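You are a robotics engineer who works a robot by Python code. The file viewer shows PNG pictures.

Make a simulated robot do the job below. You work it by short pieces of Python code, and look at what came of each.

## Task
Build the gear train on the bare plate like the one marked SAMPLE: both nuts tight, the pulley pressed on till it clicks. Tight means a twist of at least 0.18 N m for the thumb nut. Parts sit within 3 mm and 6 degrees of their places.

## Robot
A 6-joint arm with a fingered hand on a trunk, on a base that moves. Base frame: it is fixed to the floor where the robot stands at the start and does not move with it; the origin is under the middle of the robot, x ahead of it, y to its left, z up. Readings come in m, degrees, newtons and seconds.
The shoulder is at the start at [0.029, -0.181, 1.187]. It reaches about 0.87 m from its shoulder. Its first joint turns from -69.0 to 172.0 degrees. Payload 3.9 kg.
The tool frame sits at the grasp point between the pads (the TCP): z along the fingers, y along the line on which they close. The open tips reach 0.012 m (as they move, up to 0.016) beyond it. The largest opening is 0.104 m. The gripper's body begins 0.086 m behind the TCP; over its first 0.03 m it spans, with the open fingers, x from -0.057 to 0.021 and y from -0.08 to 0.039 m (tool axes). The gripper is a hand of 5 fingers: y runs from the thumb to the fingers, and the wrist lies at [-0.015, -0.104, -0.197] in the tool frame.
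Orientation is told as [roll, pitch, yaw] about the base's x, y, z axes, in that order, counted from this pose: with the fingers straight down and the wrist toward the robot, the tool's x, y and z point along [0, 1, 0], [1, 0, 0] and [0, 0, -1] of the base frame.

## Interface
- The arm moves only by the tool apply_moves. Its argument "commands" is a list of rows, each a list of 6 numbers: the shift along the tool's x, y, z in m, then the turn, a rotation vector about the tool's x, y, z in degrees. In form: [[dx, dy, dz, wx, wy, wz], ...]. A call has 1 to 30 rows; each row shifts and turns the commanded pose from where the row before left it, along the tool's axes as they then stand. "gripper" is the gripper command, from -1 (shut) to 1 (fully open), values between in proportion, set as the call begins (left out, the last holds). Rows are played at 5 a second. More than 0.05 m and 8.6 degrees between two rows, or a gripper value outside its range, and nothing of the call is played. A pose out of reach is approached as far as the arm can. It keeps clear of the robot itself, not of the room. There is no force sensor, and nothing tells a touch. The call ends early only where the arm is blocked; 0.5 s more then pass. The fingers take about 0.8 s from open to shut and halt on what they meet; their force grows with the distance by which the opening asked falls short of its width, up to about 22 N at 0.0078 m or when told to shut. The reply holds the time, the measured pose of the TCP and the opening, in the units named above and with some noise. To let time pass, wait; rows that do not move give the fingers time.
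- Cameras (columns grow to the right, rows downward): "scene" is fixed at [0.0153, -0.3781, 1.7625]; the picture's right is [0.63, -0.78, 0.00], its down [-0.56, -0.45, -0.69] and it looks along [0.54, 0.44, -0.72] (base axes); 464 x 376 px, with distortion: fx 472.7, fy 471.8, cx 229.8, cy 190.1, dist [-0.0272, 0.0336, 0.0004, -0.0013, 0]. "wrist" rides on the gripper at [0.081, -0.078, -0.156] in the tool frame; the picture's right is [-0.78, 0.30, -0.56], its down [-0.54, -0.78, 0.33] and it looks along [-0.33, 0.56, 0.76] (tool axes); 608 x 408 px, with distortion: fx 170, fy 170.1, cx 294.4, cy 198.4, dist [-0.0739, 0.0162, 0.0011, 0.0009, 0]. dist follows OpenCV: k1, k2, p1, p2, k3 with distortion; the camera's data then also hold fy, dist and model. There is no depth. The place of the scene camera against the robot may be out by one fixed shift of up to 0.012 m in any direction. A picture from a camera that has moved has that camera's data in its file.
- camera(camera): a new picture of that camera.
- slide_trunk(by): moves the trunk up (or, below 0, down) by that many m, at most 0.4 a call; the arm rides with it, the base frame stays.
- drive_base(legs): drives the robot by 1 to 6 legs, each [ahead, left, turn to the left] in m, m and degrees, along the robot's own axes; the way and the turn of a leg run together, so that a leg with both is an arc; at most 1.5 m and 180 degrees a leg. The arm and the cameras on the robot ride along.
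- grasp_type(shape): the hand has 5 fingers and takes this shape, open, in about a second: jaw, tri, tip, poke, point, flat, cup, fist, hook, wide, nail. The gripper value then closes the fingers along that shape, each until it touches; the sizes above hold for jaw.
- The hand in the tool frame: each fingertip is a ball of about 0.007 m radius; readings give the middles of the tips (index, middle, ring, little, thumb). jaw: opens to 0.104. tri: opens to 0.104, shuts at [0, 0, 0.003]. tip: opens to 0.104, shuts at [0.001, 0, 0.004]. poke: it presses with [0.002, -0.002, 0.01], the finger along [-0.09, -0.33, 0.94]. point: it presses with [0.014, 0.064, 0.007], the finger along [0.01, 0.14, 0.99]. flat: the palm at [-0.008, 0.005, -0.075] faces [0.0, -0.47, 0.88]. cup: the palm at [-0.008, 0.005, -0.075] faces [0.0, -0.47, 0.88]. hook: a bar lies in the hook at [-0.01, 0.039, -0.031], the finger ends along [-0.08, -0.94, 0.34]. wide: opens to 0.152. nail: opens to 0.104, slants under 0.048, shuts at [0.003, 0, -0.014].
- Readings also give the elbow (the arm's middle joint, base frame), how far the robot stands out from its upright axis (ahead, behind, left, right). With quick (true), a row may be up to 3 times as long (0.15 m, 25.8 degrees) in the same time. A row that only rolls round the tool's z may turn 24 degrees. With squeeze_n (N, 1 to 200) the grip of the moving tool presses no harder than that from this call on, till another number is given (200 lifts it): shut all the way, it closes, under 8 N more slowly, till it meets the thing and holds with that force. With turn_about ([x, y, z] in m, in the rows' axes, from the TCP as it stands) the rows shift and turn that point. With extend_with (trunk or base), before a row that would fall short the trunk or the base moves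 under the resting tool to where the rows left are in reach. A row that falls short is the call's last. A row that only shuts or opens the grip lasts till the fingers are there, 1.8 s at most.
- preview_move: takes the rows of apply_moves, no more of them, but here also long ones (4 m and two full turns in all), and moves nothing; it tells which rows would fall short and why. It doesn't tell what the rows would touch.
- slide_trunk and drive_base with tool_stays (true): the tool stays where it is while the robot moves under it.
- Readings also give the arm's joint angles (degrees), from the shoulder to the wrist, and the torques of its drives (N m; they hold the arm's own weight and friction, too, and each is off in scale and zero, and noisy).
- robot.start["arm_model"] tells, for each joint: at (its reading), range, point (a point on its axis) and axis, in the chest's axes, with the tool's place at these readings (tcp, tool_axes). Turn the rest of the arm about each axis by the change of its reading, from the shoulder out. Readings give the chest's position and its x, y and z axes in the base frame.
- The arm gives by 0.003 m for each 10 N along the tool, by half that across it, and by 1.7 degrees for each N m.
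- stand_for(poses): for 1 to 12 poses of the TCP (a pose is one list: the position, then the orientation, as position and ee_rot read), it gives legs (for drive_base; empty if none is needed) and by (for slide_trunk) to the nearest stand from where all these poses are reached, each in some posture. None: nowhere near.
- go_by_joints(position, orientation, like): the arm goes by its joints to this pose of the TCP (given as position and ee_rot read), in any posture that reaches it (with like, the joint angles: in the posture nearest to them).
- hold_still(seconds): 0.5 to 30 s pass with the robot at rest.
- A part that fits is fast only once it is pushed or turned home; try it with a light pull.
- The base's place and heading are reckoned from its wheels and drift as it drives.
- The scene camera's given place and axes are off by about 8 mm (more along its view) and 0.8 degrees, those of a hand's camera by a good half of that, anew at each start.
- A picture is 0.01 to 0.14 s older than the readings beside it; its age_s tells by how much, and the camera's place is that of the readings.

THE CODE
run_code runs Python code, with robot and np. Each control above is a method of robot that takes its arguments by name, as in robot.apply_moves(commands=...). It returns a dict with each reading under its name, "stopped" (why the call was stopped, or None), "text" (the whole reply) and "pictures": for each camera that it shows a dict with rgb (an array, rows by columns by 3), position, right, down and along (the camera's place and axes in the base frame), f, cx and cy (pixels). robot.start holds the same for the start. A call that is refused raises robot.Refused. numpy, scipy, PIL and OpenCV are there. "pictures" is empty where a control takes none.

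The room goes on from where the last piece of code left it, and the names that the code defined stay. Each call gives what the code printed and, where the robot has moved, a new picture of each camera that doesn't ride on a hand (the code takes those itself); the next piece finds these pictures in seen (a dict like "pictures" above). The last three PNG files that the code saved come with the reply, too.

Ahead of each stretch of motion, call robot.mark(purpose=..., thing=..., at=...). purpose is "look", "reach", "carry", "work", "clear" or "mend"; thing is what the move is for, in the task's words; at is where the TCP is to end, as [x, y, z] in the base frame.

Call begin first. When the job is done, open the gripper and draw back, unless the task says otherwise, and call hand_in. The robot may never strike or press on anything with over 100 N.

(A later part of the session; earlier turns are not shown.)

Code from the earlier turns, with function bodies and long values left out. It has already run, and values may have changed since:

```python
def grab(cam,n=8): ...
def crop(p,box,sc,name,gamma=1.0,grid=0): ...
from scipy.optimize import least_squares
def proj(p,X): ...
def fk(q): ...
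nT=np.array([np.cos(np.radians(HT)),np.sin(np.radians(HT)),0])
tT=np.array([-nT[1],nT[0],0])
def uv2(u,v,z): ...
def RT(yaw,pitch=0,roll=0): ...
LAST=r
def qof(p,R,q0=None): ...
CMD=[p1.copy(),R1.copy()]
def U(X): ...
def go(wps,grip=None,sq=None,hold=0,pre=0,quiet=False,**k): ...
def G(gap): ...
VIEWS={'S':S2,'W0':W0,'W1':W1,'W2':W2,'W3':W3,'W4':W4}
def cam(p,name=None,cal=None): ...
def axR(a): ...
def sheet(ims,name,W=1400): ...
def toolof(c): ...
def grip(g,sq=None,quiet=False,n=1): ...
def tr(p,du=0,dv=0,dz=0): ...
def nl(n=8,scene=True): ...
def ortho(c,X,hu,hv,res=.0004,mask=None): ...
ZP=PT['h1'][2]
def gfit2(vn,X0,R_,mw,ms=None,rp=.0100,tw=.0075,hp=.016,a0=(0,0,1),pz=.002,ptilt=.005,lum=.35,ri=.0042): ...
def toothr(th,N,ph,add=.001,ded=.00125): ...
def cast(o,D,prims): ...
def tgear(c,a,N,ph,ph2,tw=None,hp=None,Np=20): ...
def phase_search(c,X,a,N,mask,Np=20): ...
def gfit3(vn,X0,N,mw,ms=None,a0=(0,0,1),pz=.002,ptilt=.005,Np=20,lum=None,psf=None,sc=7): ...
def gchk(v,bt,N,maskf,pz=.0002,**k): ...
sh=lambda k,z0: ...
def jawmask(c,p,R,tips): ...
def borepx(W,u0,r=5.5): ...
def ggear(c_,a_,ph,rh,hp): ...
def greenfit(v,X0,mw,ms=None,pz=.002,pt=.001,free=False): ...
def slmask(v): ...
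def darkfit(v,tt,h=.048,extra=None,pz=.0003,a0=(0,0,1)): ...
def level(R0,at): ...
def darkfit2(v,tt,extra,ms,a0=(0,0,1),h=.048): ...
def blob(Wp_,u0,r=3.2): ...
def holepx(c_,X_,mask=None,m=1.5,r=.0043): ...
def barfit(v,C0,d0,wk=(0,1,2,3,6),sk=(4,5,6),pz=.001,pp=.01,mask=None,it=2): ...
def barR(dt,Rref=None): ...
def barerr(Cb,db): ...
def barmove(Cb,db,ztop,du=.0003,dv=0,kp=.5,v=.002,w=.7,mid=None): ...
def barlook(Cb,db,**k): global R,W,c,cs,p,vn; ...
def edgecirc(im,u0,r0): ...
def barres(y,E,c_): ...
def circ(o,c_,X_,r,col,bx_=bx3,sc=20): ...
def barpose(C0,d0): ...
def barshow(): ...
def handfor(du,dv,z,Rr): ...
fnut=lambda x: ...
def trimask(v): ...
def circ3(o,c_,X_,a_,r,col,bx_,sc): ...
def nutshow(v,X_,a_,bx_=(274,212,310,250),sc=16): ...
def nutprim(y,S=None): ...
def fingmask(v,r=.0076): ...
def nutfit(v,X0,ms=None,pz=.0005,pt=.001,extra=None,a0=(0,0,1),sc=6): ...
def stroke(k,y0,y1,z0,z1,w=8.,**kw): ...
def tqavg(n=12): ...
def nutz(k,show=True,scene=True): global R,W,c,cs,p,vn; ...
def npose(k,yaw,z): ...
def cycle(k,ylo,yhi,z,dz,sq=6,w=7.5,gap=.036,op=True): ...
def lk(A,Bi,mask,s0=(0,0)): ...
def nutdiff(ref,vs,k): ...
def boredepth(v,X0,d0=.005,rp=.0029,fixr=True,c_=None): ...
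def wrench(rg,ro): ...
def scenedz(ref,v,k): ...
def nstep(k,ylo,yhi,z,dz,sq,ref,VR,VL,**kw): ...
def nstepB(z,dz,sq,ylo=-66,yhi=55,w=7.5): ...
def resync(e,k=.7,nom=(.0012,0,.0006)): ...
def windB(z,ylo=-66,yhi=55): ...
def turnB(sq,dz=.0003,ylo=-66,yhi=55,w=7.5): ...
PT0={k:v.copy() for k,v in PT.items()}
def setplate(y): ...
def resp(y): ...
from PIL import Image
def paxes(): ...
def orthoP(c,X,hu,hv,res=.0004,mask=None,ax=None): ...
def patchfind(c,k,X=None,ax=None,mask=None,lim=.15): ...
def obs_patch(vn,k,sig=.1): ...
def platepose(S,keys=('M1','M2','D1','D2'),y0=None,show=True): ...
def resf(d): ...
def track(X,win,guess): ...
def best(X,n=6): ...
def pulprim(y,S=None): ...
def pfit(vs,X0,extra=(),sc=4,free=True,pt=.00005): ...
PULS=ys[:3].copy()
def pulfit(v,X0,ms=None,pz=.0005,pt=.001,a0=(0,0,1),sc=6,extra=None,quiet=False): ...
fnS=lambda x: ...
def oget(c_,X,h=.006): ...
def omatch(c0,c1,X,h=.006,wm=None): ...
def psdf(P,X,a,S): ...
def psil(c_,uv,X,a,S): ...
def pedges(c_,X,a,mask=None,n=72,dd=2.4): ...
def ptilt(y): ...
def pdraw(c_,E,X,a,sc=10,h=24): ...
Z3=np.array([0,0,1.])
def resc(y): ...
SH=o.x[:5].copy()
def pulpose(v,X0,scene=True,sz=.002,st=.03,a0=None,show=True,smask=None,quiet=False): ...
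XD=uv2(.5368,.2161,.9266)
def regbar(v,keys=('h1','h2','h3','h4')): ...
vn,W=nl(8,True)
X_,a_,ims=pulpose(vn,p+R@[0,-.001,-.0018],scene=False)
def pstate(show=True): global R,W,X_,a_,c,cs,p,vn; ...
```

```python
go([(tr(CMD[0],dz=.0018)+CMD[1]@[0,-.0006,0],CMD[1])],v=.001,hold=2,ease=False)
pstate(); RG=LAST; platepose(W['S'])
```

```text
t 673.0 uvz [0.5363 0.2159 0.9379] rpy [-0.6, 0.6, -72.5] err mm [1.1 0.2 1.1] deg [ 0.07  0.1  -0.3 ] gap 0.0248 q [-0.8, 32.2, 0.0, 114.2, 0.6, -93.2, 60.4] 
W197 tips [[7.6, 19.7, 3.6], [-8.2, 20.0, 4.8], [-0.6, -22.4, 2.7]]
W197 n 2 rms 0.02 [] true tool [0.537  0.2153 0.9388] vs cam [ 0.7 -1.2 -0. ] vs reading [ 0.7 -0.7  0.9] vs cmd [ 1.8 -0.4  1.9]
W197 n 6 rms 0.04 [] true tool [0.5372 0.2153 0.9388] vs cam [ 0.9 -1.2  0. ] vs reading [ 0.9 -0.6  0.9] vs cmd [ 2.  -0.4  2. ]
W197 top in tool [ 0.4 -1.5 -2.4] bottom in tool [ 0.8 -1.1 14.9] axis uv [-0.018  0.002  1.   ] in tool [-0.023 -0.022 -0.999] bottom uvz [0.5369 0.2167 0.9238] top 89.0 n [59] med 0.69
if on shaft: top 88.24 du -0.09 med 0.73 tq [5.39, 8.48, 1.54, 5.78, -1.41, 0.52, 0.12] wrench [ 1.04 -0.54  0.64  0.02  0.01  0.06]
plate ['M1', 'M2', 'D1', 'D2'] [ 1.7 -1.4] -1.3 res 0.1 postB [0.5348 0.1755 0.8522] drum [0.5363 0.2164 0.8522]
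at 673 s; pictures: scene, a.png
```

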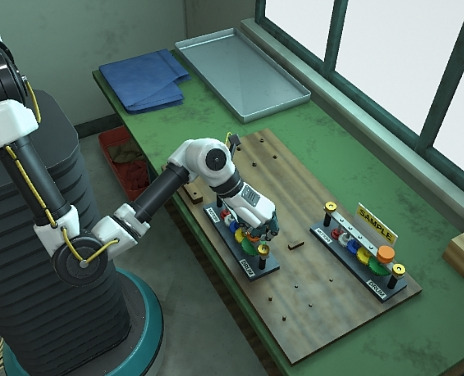

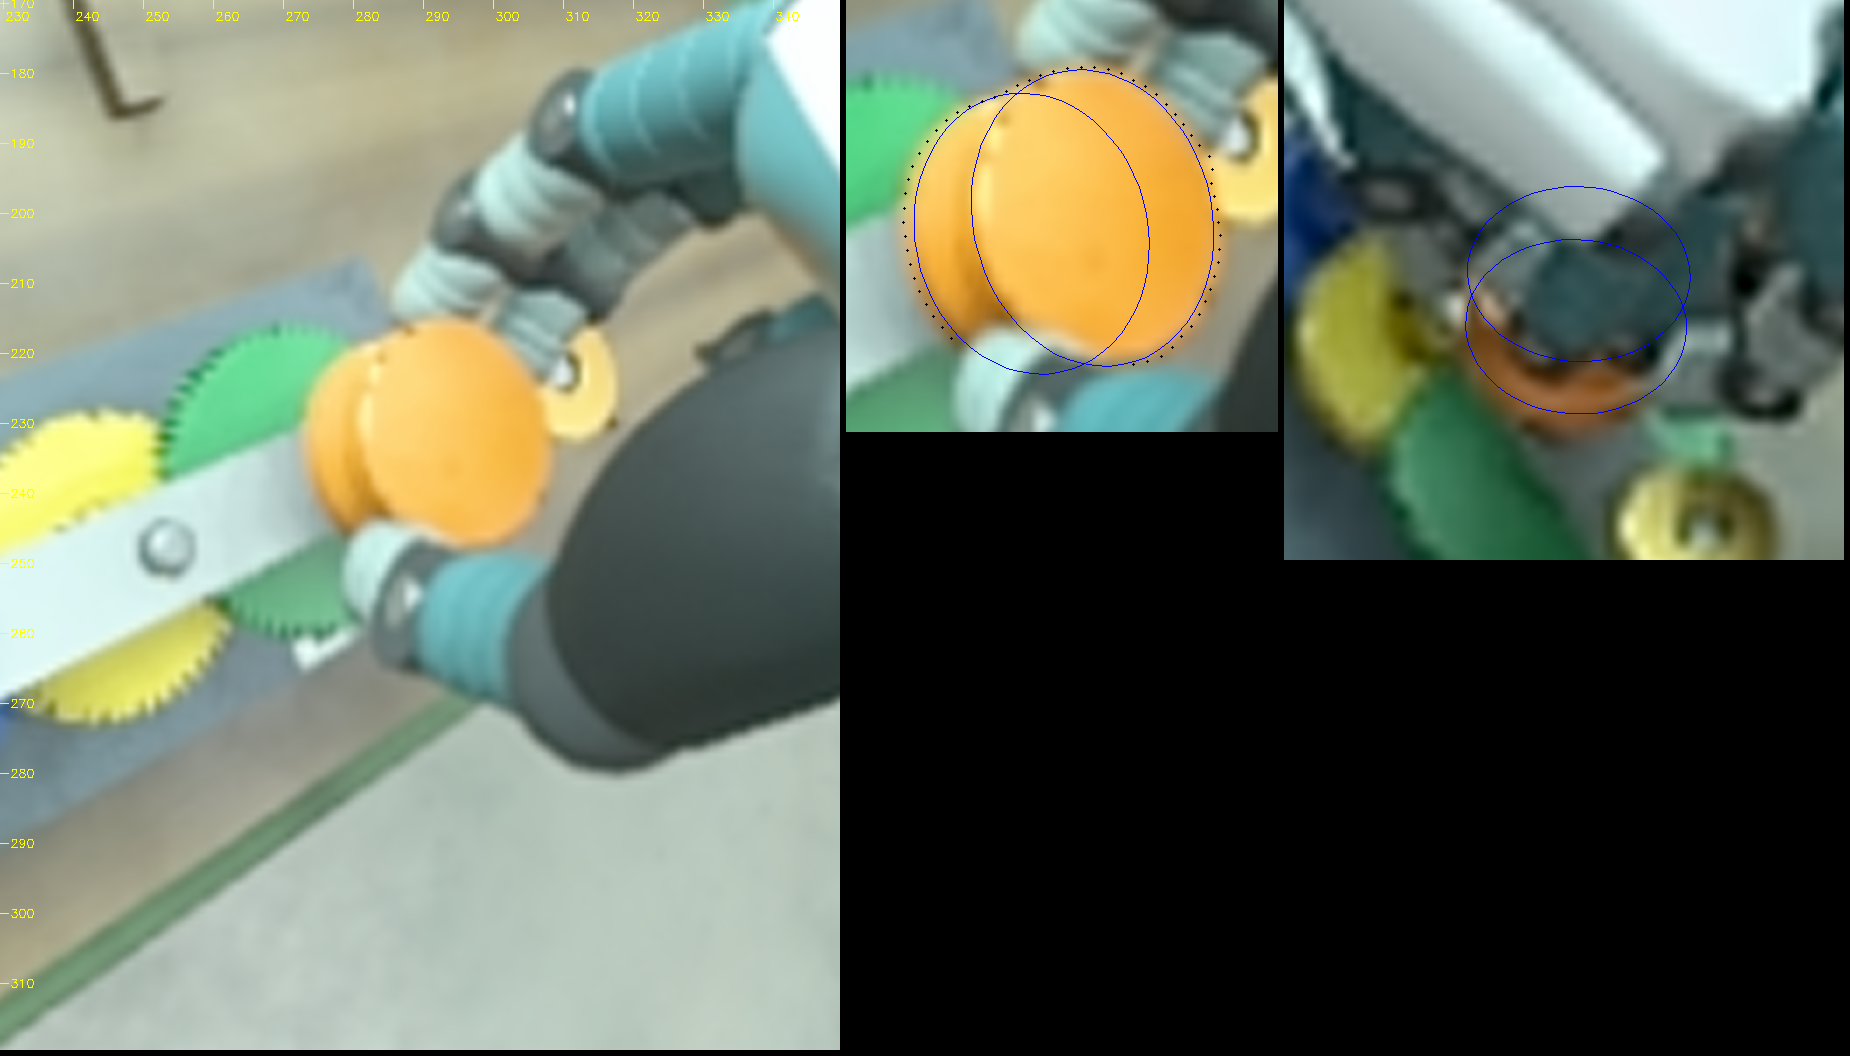

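```python
q=np.array(LAST['joint angles'],float); x,Rx,P,AX=fk(q); print('Nm per N down',[round(float(np.cross(AX[j],x-P[j])@Rx[:,2]),3) for j in range(6)])
robot.mark(purpose='work',thing='pulley',at=tr(CMD[0],dz=-.006).tolist())
C2=CMD[0].copy()
go([(tr(C2,dz=.014),CMD[1],.005)],hold=1,ease=False)
RO=LAST
pstate(); print('bottom-shaft',(U(X_-a_*SH[1]-XD)*1e3).round(1))
```

```text
Nm per N down [-0.391, -0.253, -0.307, 0.133, -0.062, -0.009]
t 674.0 uvz [0.5366 0.217  0.9531] rpy [-0.6, 0.7, -72.5] err mm [1.4 1.3 2.3] deg [ 0.15  0.16 -0.3 ] gap 0.0248 q [-0.1, 33.7, 0.0, 115.9, 2.1, -95.5, 60.7] 
W198 tips [[7.6, 19.7, 3.6], [-8.2, 20.0, 4.8], [-0.6, -22.4, 2.7]]
W198 n 2 rms 0.06 [] true tool [0.5372 0.2155 0.9525] vs cam [ 0.  -0.7  0.3] vs reading [ 0.6 -1.6 -0.6] vs cmd [ 2.  -0.2  1.7]
W198 n 6 rms 0.05 [] true tool [0.5372 0.2153 0.9529] vs cam [ 0.  -0.9  0.7] vs reading [ 0.6 -1.8 -0.2] vs cmd [ 2.  -0.4  2. ]
W198 top in tool [ 0.7 -1.7 -2.8] bottom in tool [ 1.2 -1.5 14.6] axis uv [-0.015 -0.008  1.   ] in tool [-0.028 -0.013 -1.   ] bottom uvz [0.5369 0.2172 0.9383] top 103.5 n [59] med 0.68
if on shaft: top 102.12 du 0.01 med 0.9 tq [6.09, 8.81, 2.06, 5.28, -1.66, 0.35, 0.0] wrench [0. 0. 0. 0. 0. 0.]
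bottom-shaft [ 0.1  1.1 11.7]
at 674 s; pictures: scene, a.png
```

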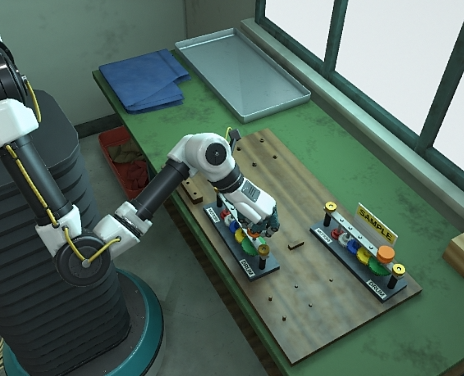

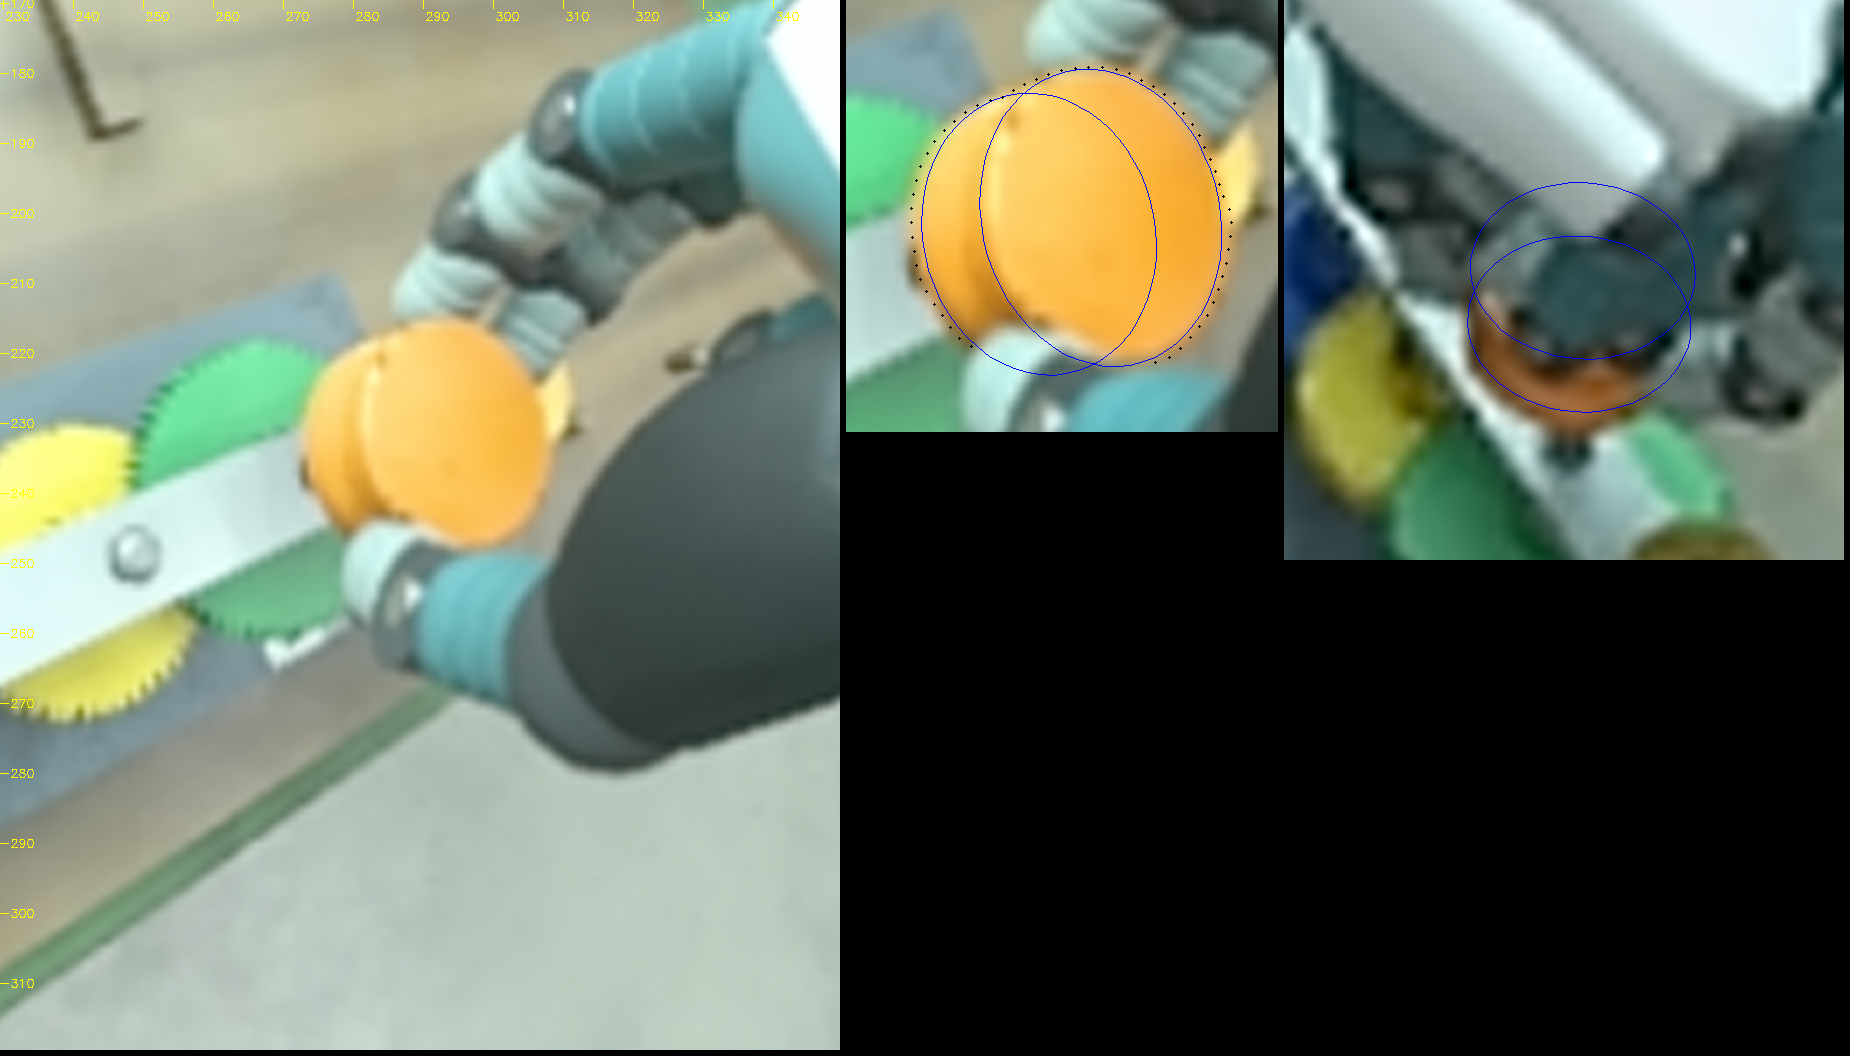

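```python
C3=tr(CMD[0],.0001,-.0003)
go([(tr(C3,dz=-.009),CMD[1],.005),(tr(C3,dz=-.0172),CMD[1],.0022)],hold=1,ease=False)
pstate(); RF=LAST
```

```text
t 675.5 uvz [0.5366 0.2164 0.9346] rpy [-0.6, 0.7, -72.5] err mm [1.3 1.  1. ] deg [ 0.15  0.16 -0.3 ] gap 0.0252 q [-1.0, 32.1, 0.0, 113.9, 0.4, -92.8, 60.5] 
W199 tips [[7.6, 19.7, 3.6], [-9.2, 20.4, 4.2], [-0.6, -22.4, 2.7]]
W199 n 2 rms 0.07 [] true tool [0.5368 0.2154 0.9354] vs cam [-0.9 -0.6  0.6] vs reading [ 0.1 -1.   0.8] vs cmd [ 1.5 -0.   1.8]
W199 n 6 rms 0.07 [] true tool [0.537  0.2152 0.9359] vs cam [-0.7 -0.7  1.1] vs reading [ 0.4 -1.2  1.3] vs cmd [ 1.7 -0.2  2.3]
W199 top in tool [ 0.4 -1.5 -2.6] bottom in tool [ 0.9 -1.1 14.8] axis uv [-0.024  0.001  1.   ] in tool [-0.028 -0.026 -0.999] bottom uvz [0.5368 0.2167 0.9211] top 86.3 n [58] med 0.59
if on shaft: top 85.57 du -0.17 med 0.87 tq [5.3, 7.62, 1.88, 5.1, -1.74, 0.4, 0.01] wrench [ 0.09  0.57  1.14 -0.03 -0.    0.02]
at 676 s; pictures: scene, a.png
```

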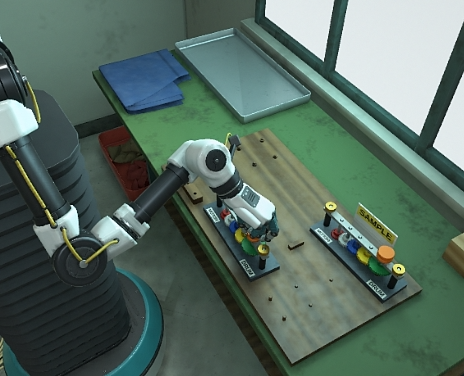

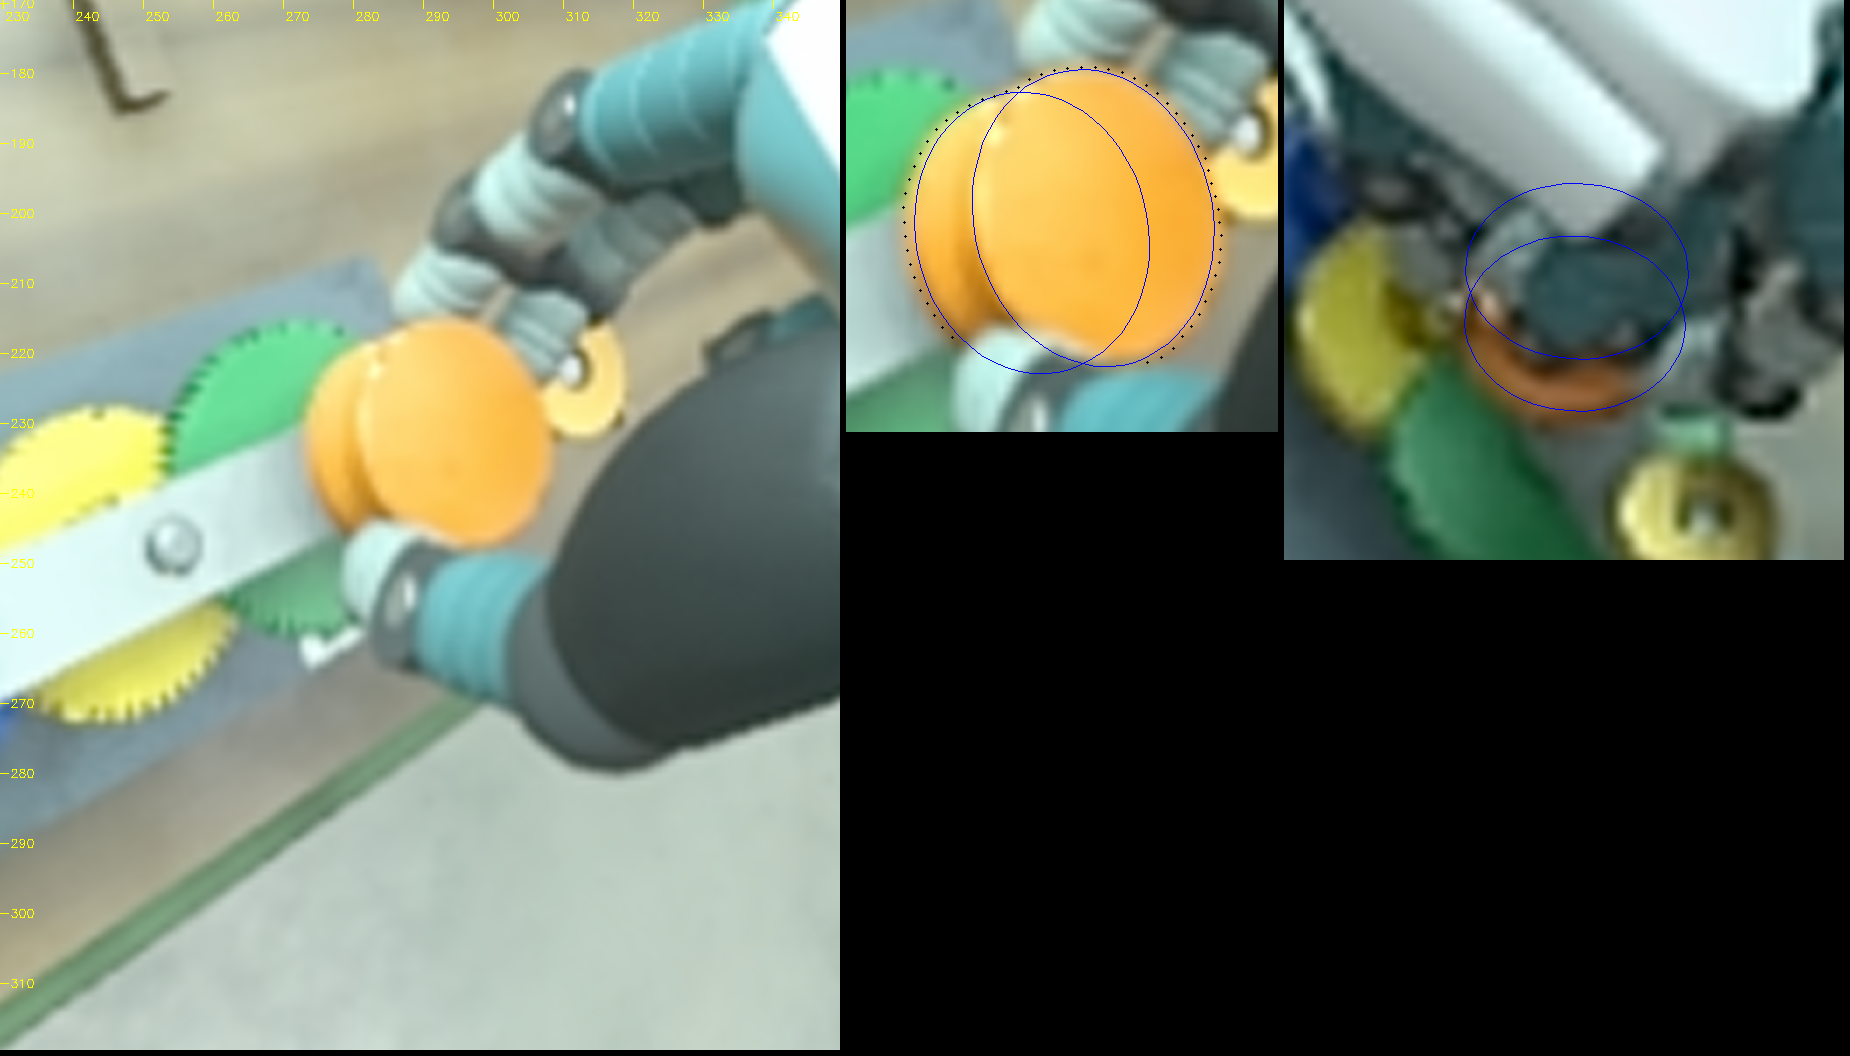

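```python
C4=CMD[0].copy()
go([(tr(C4,dz=-.0155),CMD[1])],v=.0018,hold=2,ease=False)
pstate()
```

```text
t 677.8 uvz [0.5381 0.2167 0.9287] rpy [-0.3, -0.1, -72.5] err mm [ 2.8  1.3 10.6] deg [-0.27 -0.58 -0.3 ] gap 0.0278 q [-1.2, 31.5, 0.0, 112.7, -0.5, -90.9, 60.4] 
W200 tips [[8.4, 19.9, 3.2], [-9.7, 19.3, 2.9], [-0.6, -22.4, 2.7]]
W200 n 2 rms 0.04 [] true tool [0.5374 0.2154 0.9312] vs cam [-0.8 -1.3  0.3] vs reading [-0.7 -1.3  2.5] vs cmd [ 2.1  0.  13.1]
W200 n 6 rms 0.05 [] true tool [0.5376 0.2153 0.9312] vs cam [-0.6 -1.4  0.3] vs reading [-0.5 -1.4  2.5] vs cmd [ 2.3 -0.1 13.1]
W200 top in tool [ 0.1 -1.4 -5.2] bottom in tool [ 0.4 -1.7 12.2] axis uv [ 0.002 -0.021  1.   ] in tool [-0.018  0.019 -1.   ] bottom uvz [0.5367 0.2168 0.919 ] top 84.1 n [55] med 0.64
if on shaft: top 83.42 du -0.04 med 0.95 tq [0.47, 3.71, 1.76, -0.29, 2.19, -0.47, -0.1] wrench [ 4.18 -3.53 19.15  0.07 -0.   -0.05]
at 678 s; pictures: scene, a.png
```

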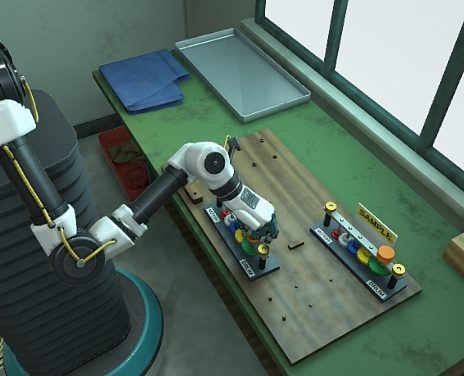

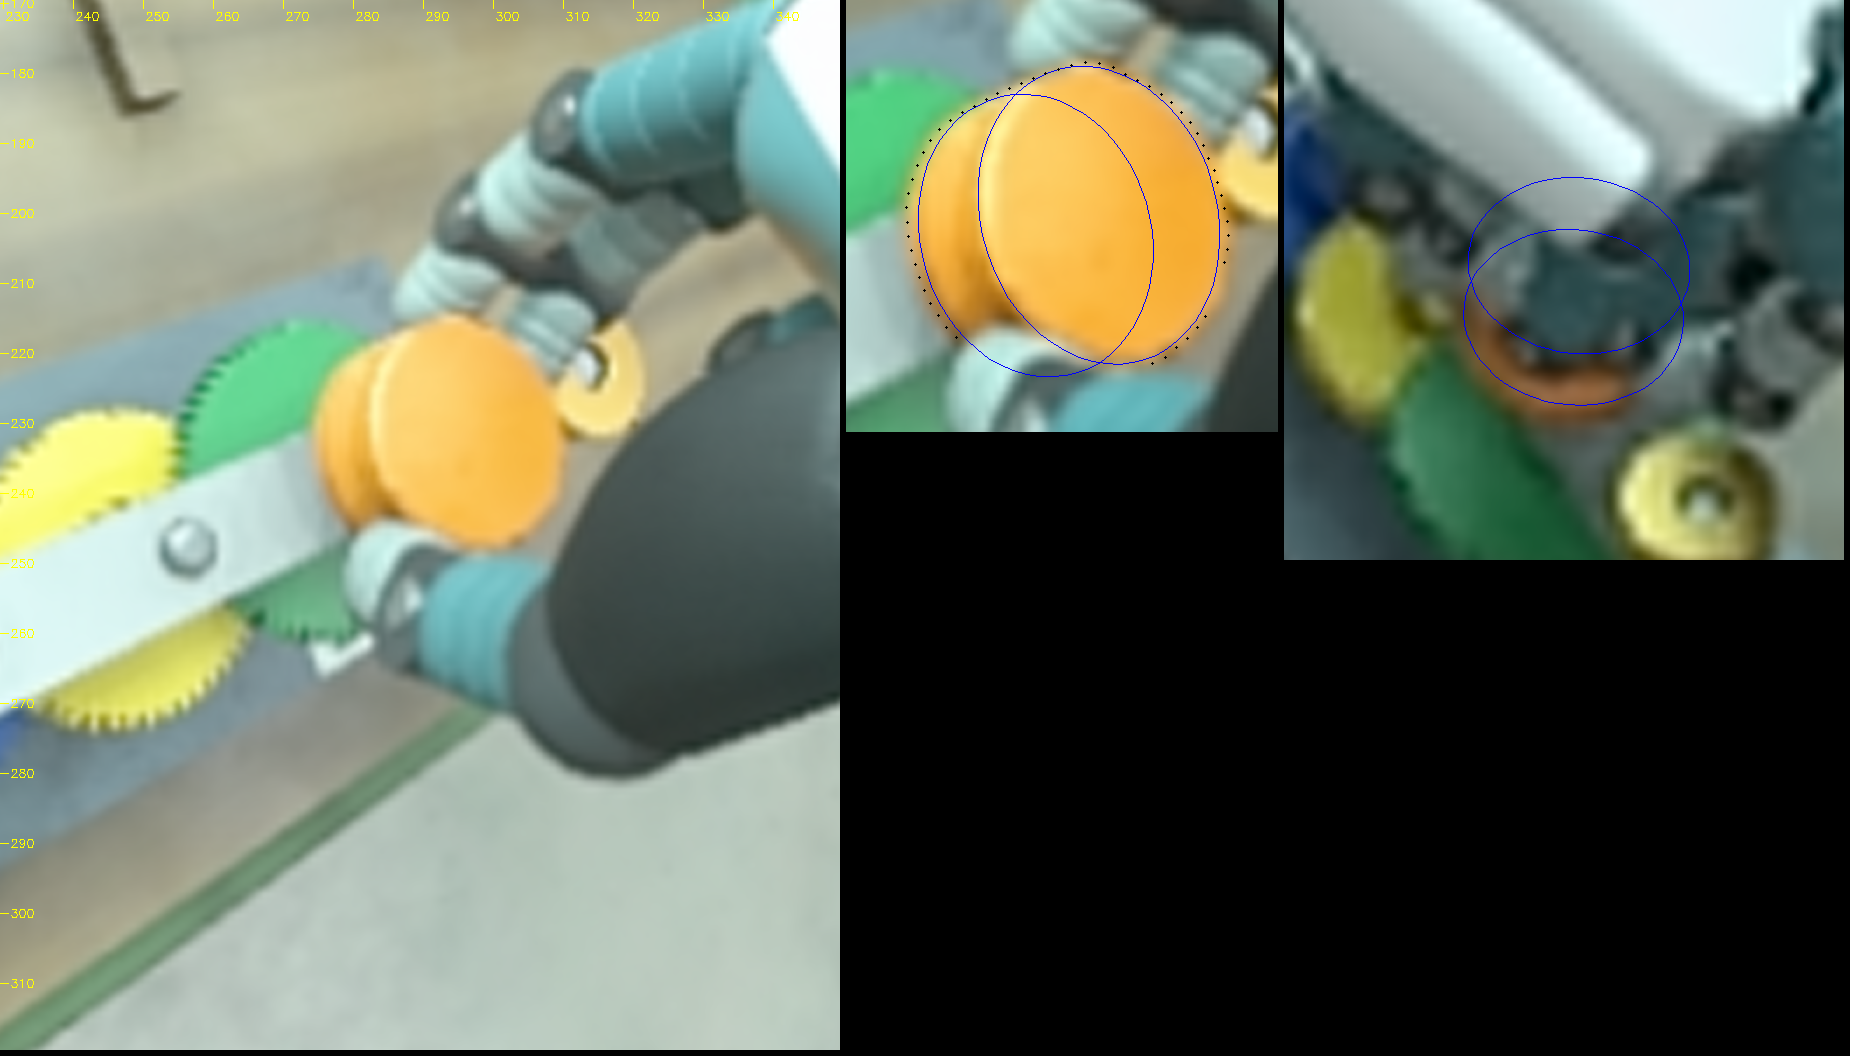

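```python
sA,sB=uv2(.7425,.2065,ZP),uv2(.7597,-.0104,ZP); e1=(sA-sB)/np.linalg.norm(sA-sB)
dist={k:np.linalg.norm((PT0[k]-PT0['drum'])[:2]) for k in('h1','h2','h3','h4')}; print(dist)
sD=np.r_[PULS[:2],ZP]; ims=[]; OBSS=[]
def ringfit(c_,X):
    # dark ring on the bright bar, centre found in the plane of the bar top
    Y=X.copy()
    for it in range(8):
        im,b=ortho(c_,Y,.0066,.0066,res=.0002); g=im.mean(2); n=g.shape[0]; yy,xx=(np.mgrid[:n,:n]-(n-1)/2)*.2; rr=np.hypot(xx,yy)
        def mdl(y):
            r=np.hypot(xx-y[0],yy-y[1]); ring=np.exp(-.5*((r-y[2])/y[3])**2); cs_,sn_=(xx-y[0])/(r+1e-6),(yy-y[1])/(r+1e-6); A=np.stack([ring,ring*cs_,ring*sn_,1+0*r,xx,yy,1/(1+np.exp((r-y[2])/.4))],-1)[rr<6.4]; return A@np.linalg.lstsq(A,g[rr<6.4],rcond=None)[0]-g[rr<6.4]
        o=least_squares(lambda y:np.r_[mdl(y)/20,(y[2]-3.9)/.05,(y[3]-.8)/.2],[0,0,3.9,.8]); Y=Y-(o.x[1]*nT+o.x[0]*tT)*1e-3
        if np.hypot(*o.x[:2])<.05: break
    return Y,im
for v in ['W41','W42','W43','W48','W49','W72','W74','W177','W178']:
    c_=cam(VIEWS[v],v); ob={}
    for k in('h4','h3','h2'):
        X=tr(sD+e1*dist[k],dz=.0575); u=proj(c_,X)[0]
        if not(10<u[0]<598 and 10<u[1]<398): continue
        Y,im=ringfit(c_,X); ims.append(crop(im,(0,0,im.shape[1],im.shape[0]),2,None,.8))
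        if np.linalg.norm(Y-X)<.003: ob[k]=proj(c_,Y)[0]
        print(v,k,(U(Y-X)*1e3).round(1)[:2],end=' ')
    print('elev',np.degrees(np.arcsin((c_['position'][2]-ZP-.07)/np.linalg.norm(c_['position']-tr(sD,dz=.07)))).round(0),'az',np.degrees(np.arctan2(*U(c_['position']-sD)[[1,0]])).round(0))
    OBSS.append((v,c_,ob,pedges(c_,tr(PULS,dz=.0005),Z3,n=48)))
sheet(ims,'a.png',1300)
```

```text
{'h1': np.float64(0.13353979669529079), 'h2': np.float64(0.10466280654065772), 'h3': np.float64(0.07279095728033783), 'h4': np.float64(0.03788039347027622)}
W41 h4 [0.9 0.4] W41 h3 [ 0.7 -0.1] W41 h2 [ 0.7 -0.4] elev 34.0 az 102.0
W42 h4 [-0.4  1.3] W42 h3 [-0.4  0.9] W42 h2 [-0.5  0.6] elev 22.0 az 125.0
W43 h4 [1.1 0.2] W43 h3 [ 1.5 -0.4] W43 h2 [ 1.5 -0.2] elev 22.0 az 125.0
W48 h4 [-0.4  1.2] W48 h3 [-1.   0.3] elev 19.0 az 167.0
W49 h4 [-0.4  0.5] elev 16.0 az 167.0
W72 h4 [0.6 0.7] W72 h3 [0.4 0.1] W72 h2 [0.5 0.6] elev 17.0 az 139.0
W74 h4 [-0.9  1.7] W74 h3 [-0.5  1.1] W74 h2 [-1.6  0.8] elev 11.0 az 141.0
W177 h4 [1.  0.6] W177 h3 [ 2.  -0.9] W177 h2 [ 2.  -0.6] elev 30.0 az 126.0
W178 h4 [1.  0.6] W178 h3 [ 2.  -0.9] W178 h2 [ 2.  -0.6] elev 30.0 az 126.0
at 678 s; pictures: a.png
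```

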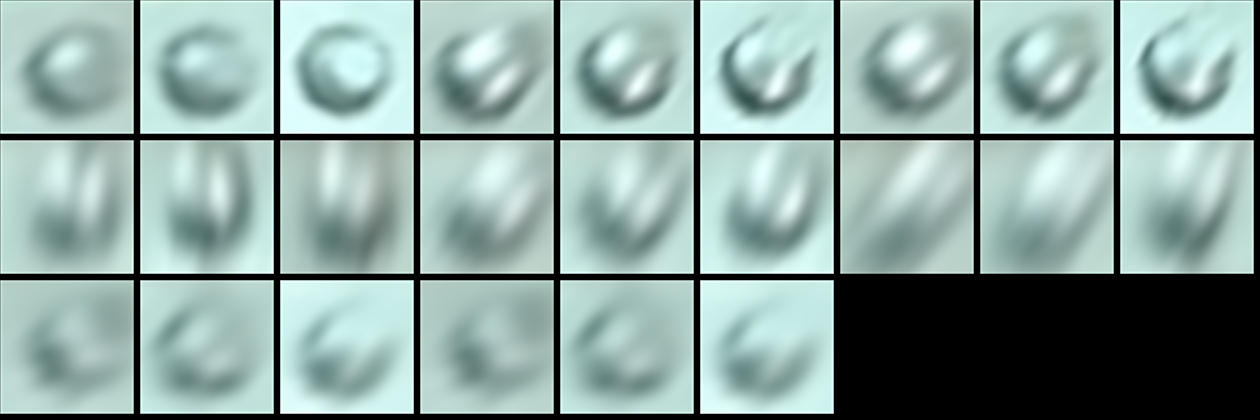

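```python
print(U(CMD[0]),U(VIEWS['W196']['cmd'][0]))
go([(np.r_[CMD[0][:2],.9305],CMD[1],.003),(np.r_[CMD[0][:2],.9339],CMD[1],.0012)],hold=3,ease=False)
pstate(); RG=LAST
```

```text
[0.5353 0.2154 0.9181] [0.5356 0.2152 0.935 ]
t 679.9 uvz [0.5368 0.2149 0.9323] rpy [-0.6, 0.7, -72.4] err mm [ 1.5 -0.5 -1.6] deg [ 0.15  0.16 -0.2 ] gap 0.0263 q [-1.1, 31.9, 0.0, 113.7, 0.3, -92.4, 60.3] 
W201 tips [[9.1, 20.2, 4.6], [-10.2, 20.1, 4.0], [-0.6, -22.4, 2.7]]
W201 n 2 rms 0.03 [] true tool [0.5374 0.2152 0.9335] vs cam [-0.3 -0.4  0.1] vs reading [0.6 0.4 1.2] vs cmd [ 2.1 -0.1 -0.4]
W201 n 6 rms 0.05 [] true tool [0.5374 0.2152 0.9335] vs cam [-0.4 -0.4  0.1] vs reading [0.6 0.4 1.2] vs cmd [ 2.1 -0.2 -0.4]
W201 top in tool [ 0.2 -1.4 -2.4] bottom in tool [ 0.5 -1.2 14.9] axis uv [-0.006 -0.004  1.   ] in tool [-0.017 -0.012 -1.   ] bottom uvz [0.5368 0.2165 0.9186] top 83.7 n [58] med 0.53
if on shaft: top 83.3 du -0.03 med 0.72 tq [7.34, 9.77, 1.91, 7.22, -2.92, 1.11, 0.17] wrench [ 0.44  3.23 -4.57 -0.05  0.01  0.08]
at 680 s; pictures: scene, a.png
```

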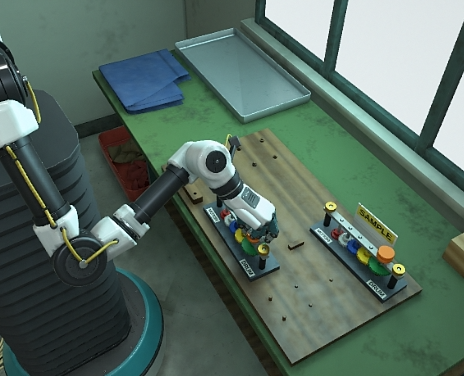

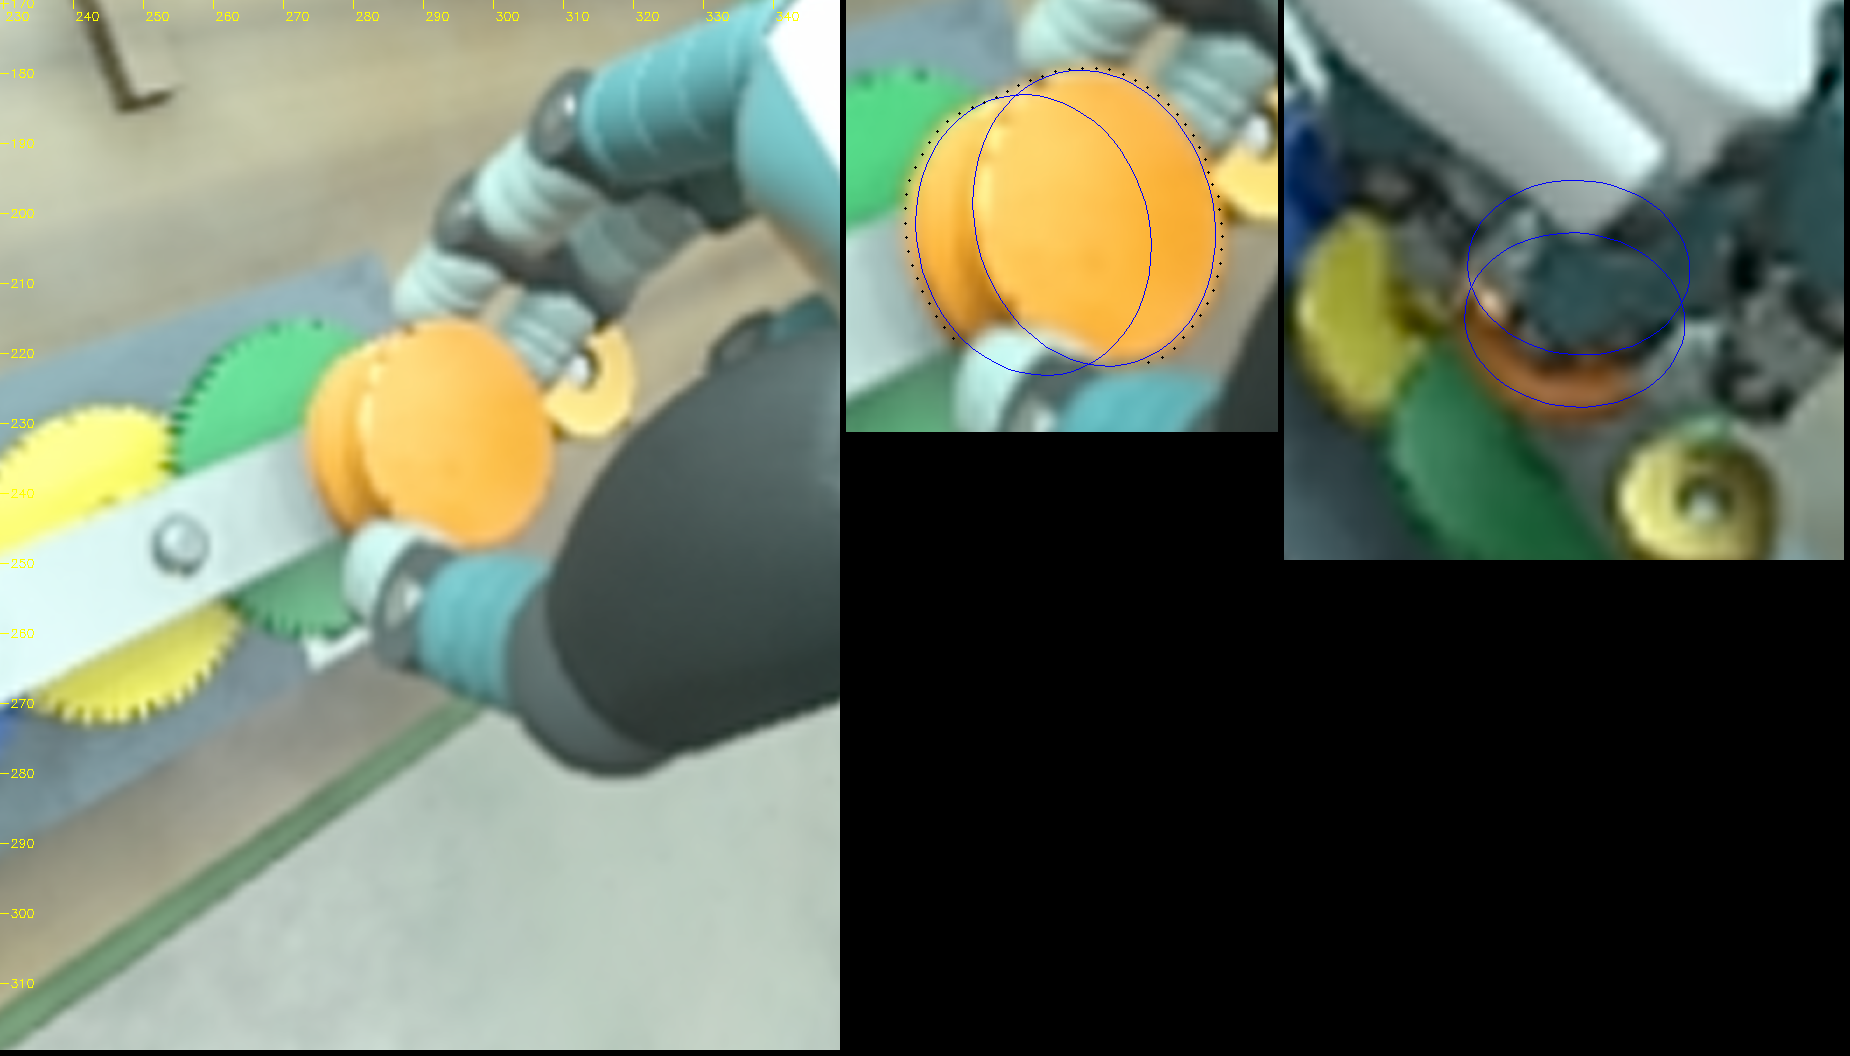

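```python
pe=tr(CMD[0],0,-.012,.105); print(qof(pe,RT(-48)))
robot.mark(purpose='clear',thing='pulley',at=pe.tolist())
go([(tr(CMD[0],dz=-.0024),CMD[1])],v=.0012,ease=False,quiet=True)
grip(G(.056),200); print(wrench(RG,LAST))
pstate(False)
go([(tr(CMD[0],dz=.028),CMD[1],.010),(pe,RT(-48),.025)],hold=1)
vn,W=nl(10,True); c=regbar(vn); p,R=toolof(c); W['S']=grab('scene',16); cs=cam(W['S']); platepose(W['S'])
X_,a_,ims=pulpose(vn,np.r_[XD[:2],ZP+.0834],scene=True,sz=.004)
Image.fromarray(crop(W,(60,40,400,380),5,None,.8)).save('b.png')
sheet([crop(W['S'],(190,160,430,320),7,None,.7)]+ims,'a.png',1900)
```

```text
(array([  -1.,   55.,    0.,  125.,   22., -100.,   72.]), 15.0, 0.0)
t 682.0 uvz [0.537  0.2149 0.9321] rpy [-0.5, 0.6, -72.5] err mm [ 1.7 -0.5  0.6] deg [ 0.14  0.02 -0.3 ] gap 0.0561 q [-1.1, 31.9, 0.0, 113.6, 0.4, -92.2, 60.4] 
(array([ 0.36,  3.32, -4.76, -0.05,  0.01,  0.13]), array([0.48, 1.05, 1.01, 0.06, 0.06, 0.05]))
W202 tips [[8.6, 35.1, 4.2], [-8.9, 34.9, 4.2], [0.1, -36.2, 3.2]]
W202 n 2 rms 0.03 [] true tool [0.5376 0.2153 0.9334] vs cam [-0.3 -0.4  0.1] vs reading [0.6 0.4 1.3] vs cmd [ 2.3 -0.1  1.9]
W202 n 6 rms 0.05 [] true tool [0.5375 0.2153 0.9334] vs cam [-0.3 -0.3  0.1] vs reading [0.5 0.4 1.3] vs cmd [ 2.2 -0.1  1.9]
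W202 top in tool [ 0.  -1.1 -2.6] bottom in tool [ 0.4 -1.2 14.7] axis uv [ 0.    -0.019  1.   ] in tool [-0.021  0.004 -1.   ] bottom uvz [0.5369 0.2166 0.9187] top 83.9 n [72] med 0.8
if on shaft: top 83.41 du 0.03 med 0.91 tq [5.94, 8.63, 1.91, 5.31, -1.61, 0.38, -0.04] wrench [ 0.08 -0.09  0.2  -0.   -0.   -0.05]
t 684.1 uvz [0.5361 0.2037 1.0407] rpy [-0.1, 0.1, -70.3] err mm [0.7 0.4 1.8] deg [ 0.01  0.14 -0.1 ] gap 0.0561 q [2.2, 51.2, 0.0, 125.1, 19.9, -103.0, 68.8] 
W203 tips [[8.6, 35.1, 4.2], [-8.9, 34.9, 4.2], [0.1, -36.2, 3.2]]
W203 n 2 rms 0.03 [] true tool [0.5365 0.2037 1.0416] vs cam [-0.9 -0.9  0.1] vs reading [0.5 0.  0.9] vs cmd [1.2 0.4 2.7]
W203 n 6 rms 0.05 [] true tool [0.5367 0.2036 1.0417] vs cam [-0.8 -1.1  0.1] vs reading [ 0.6 -0.1  1. ] vs cmd [1.4 0.2 2.8]
plate ['M1', 'M2', 'D1', 'D2'] [ 1.7 -1.4] -1.3 res 0.1 postB [0.5348 0.1755 0.8522] drum [0.5363 0.2164 0.8522]
W203 top in tool [  8.1  -9.1 106.1] bottom in tool [  9.1  -8.9 123.4] axis uv [-0.046 -0.031  0.998] in tool [-0.057 -0.011 -0.998] bottom uvz [0.537  0.2165 0.9183] top 83.4 n [71, 48] med 0.99
at 684 s; pictures: scene, b.png, a.png
```

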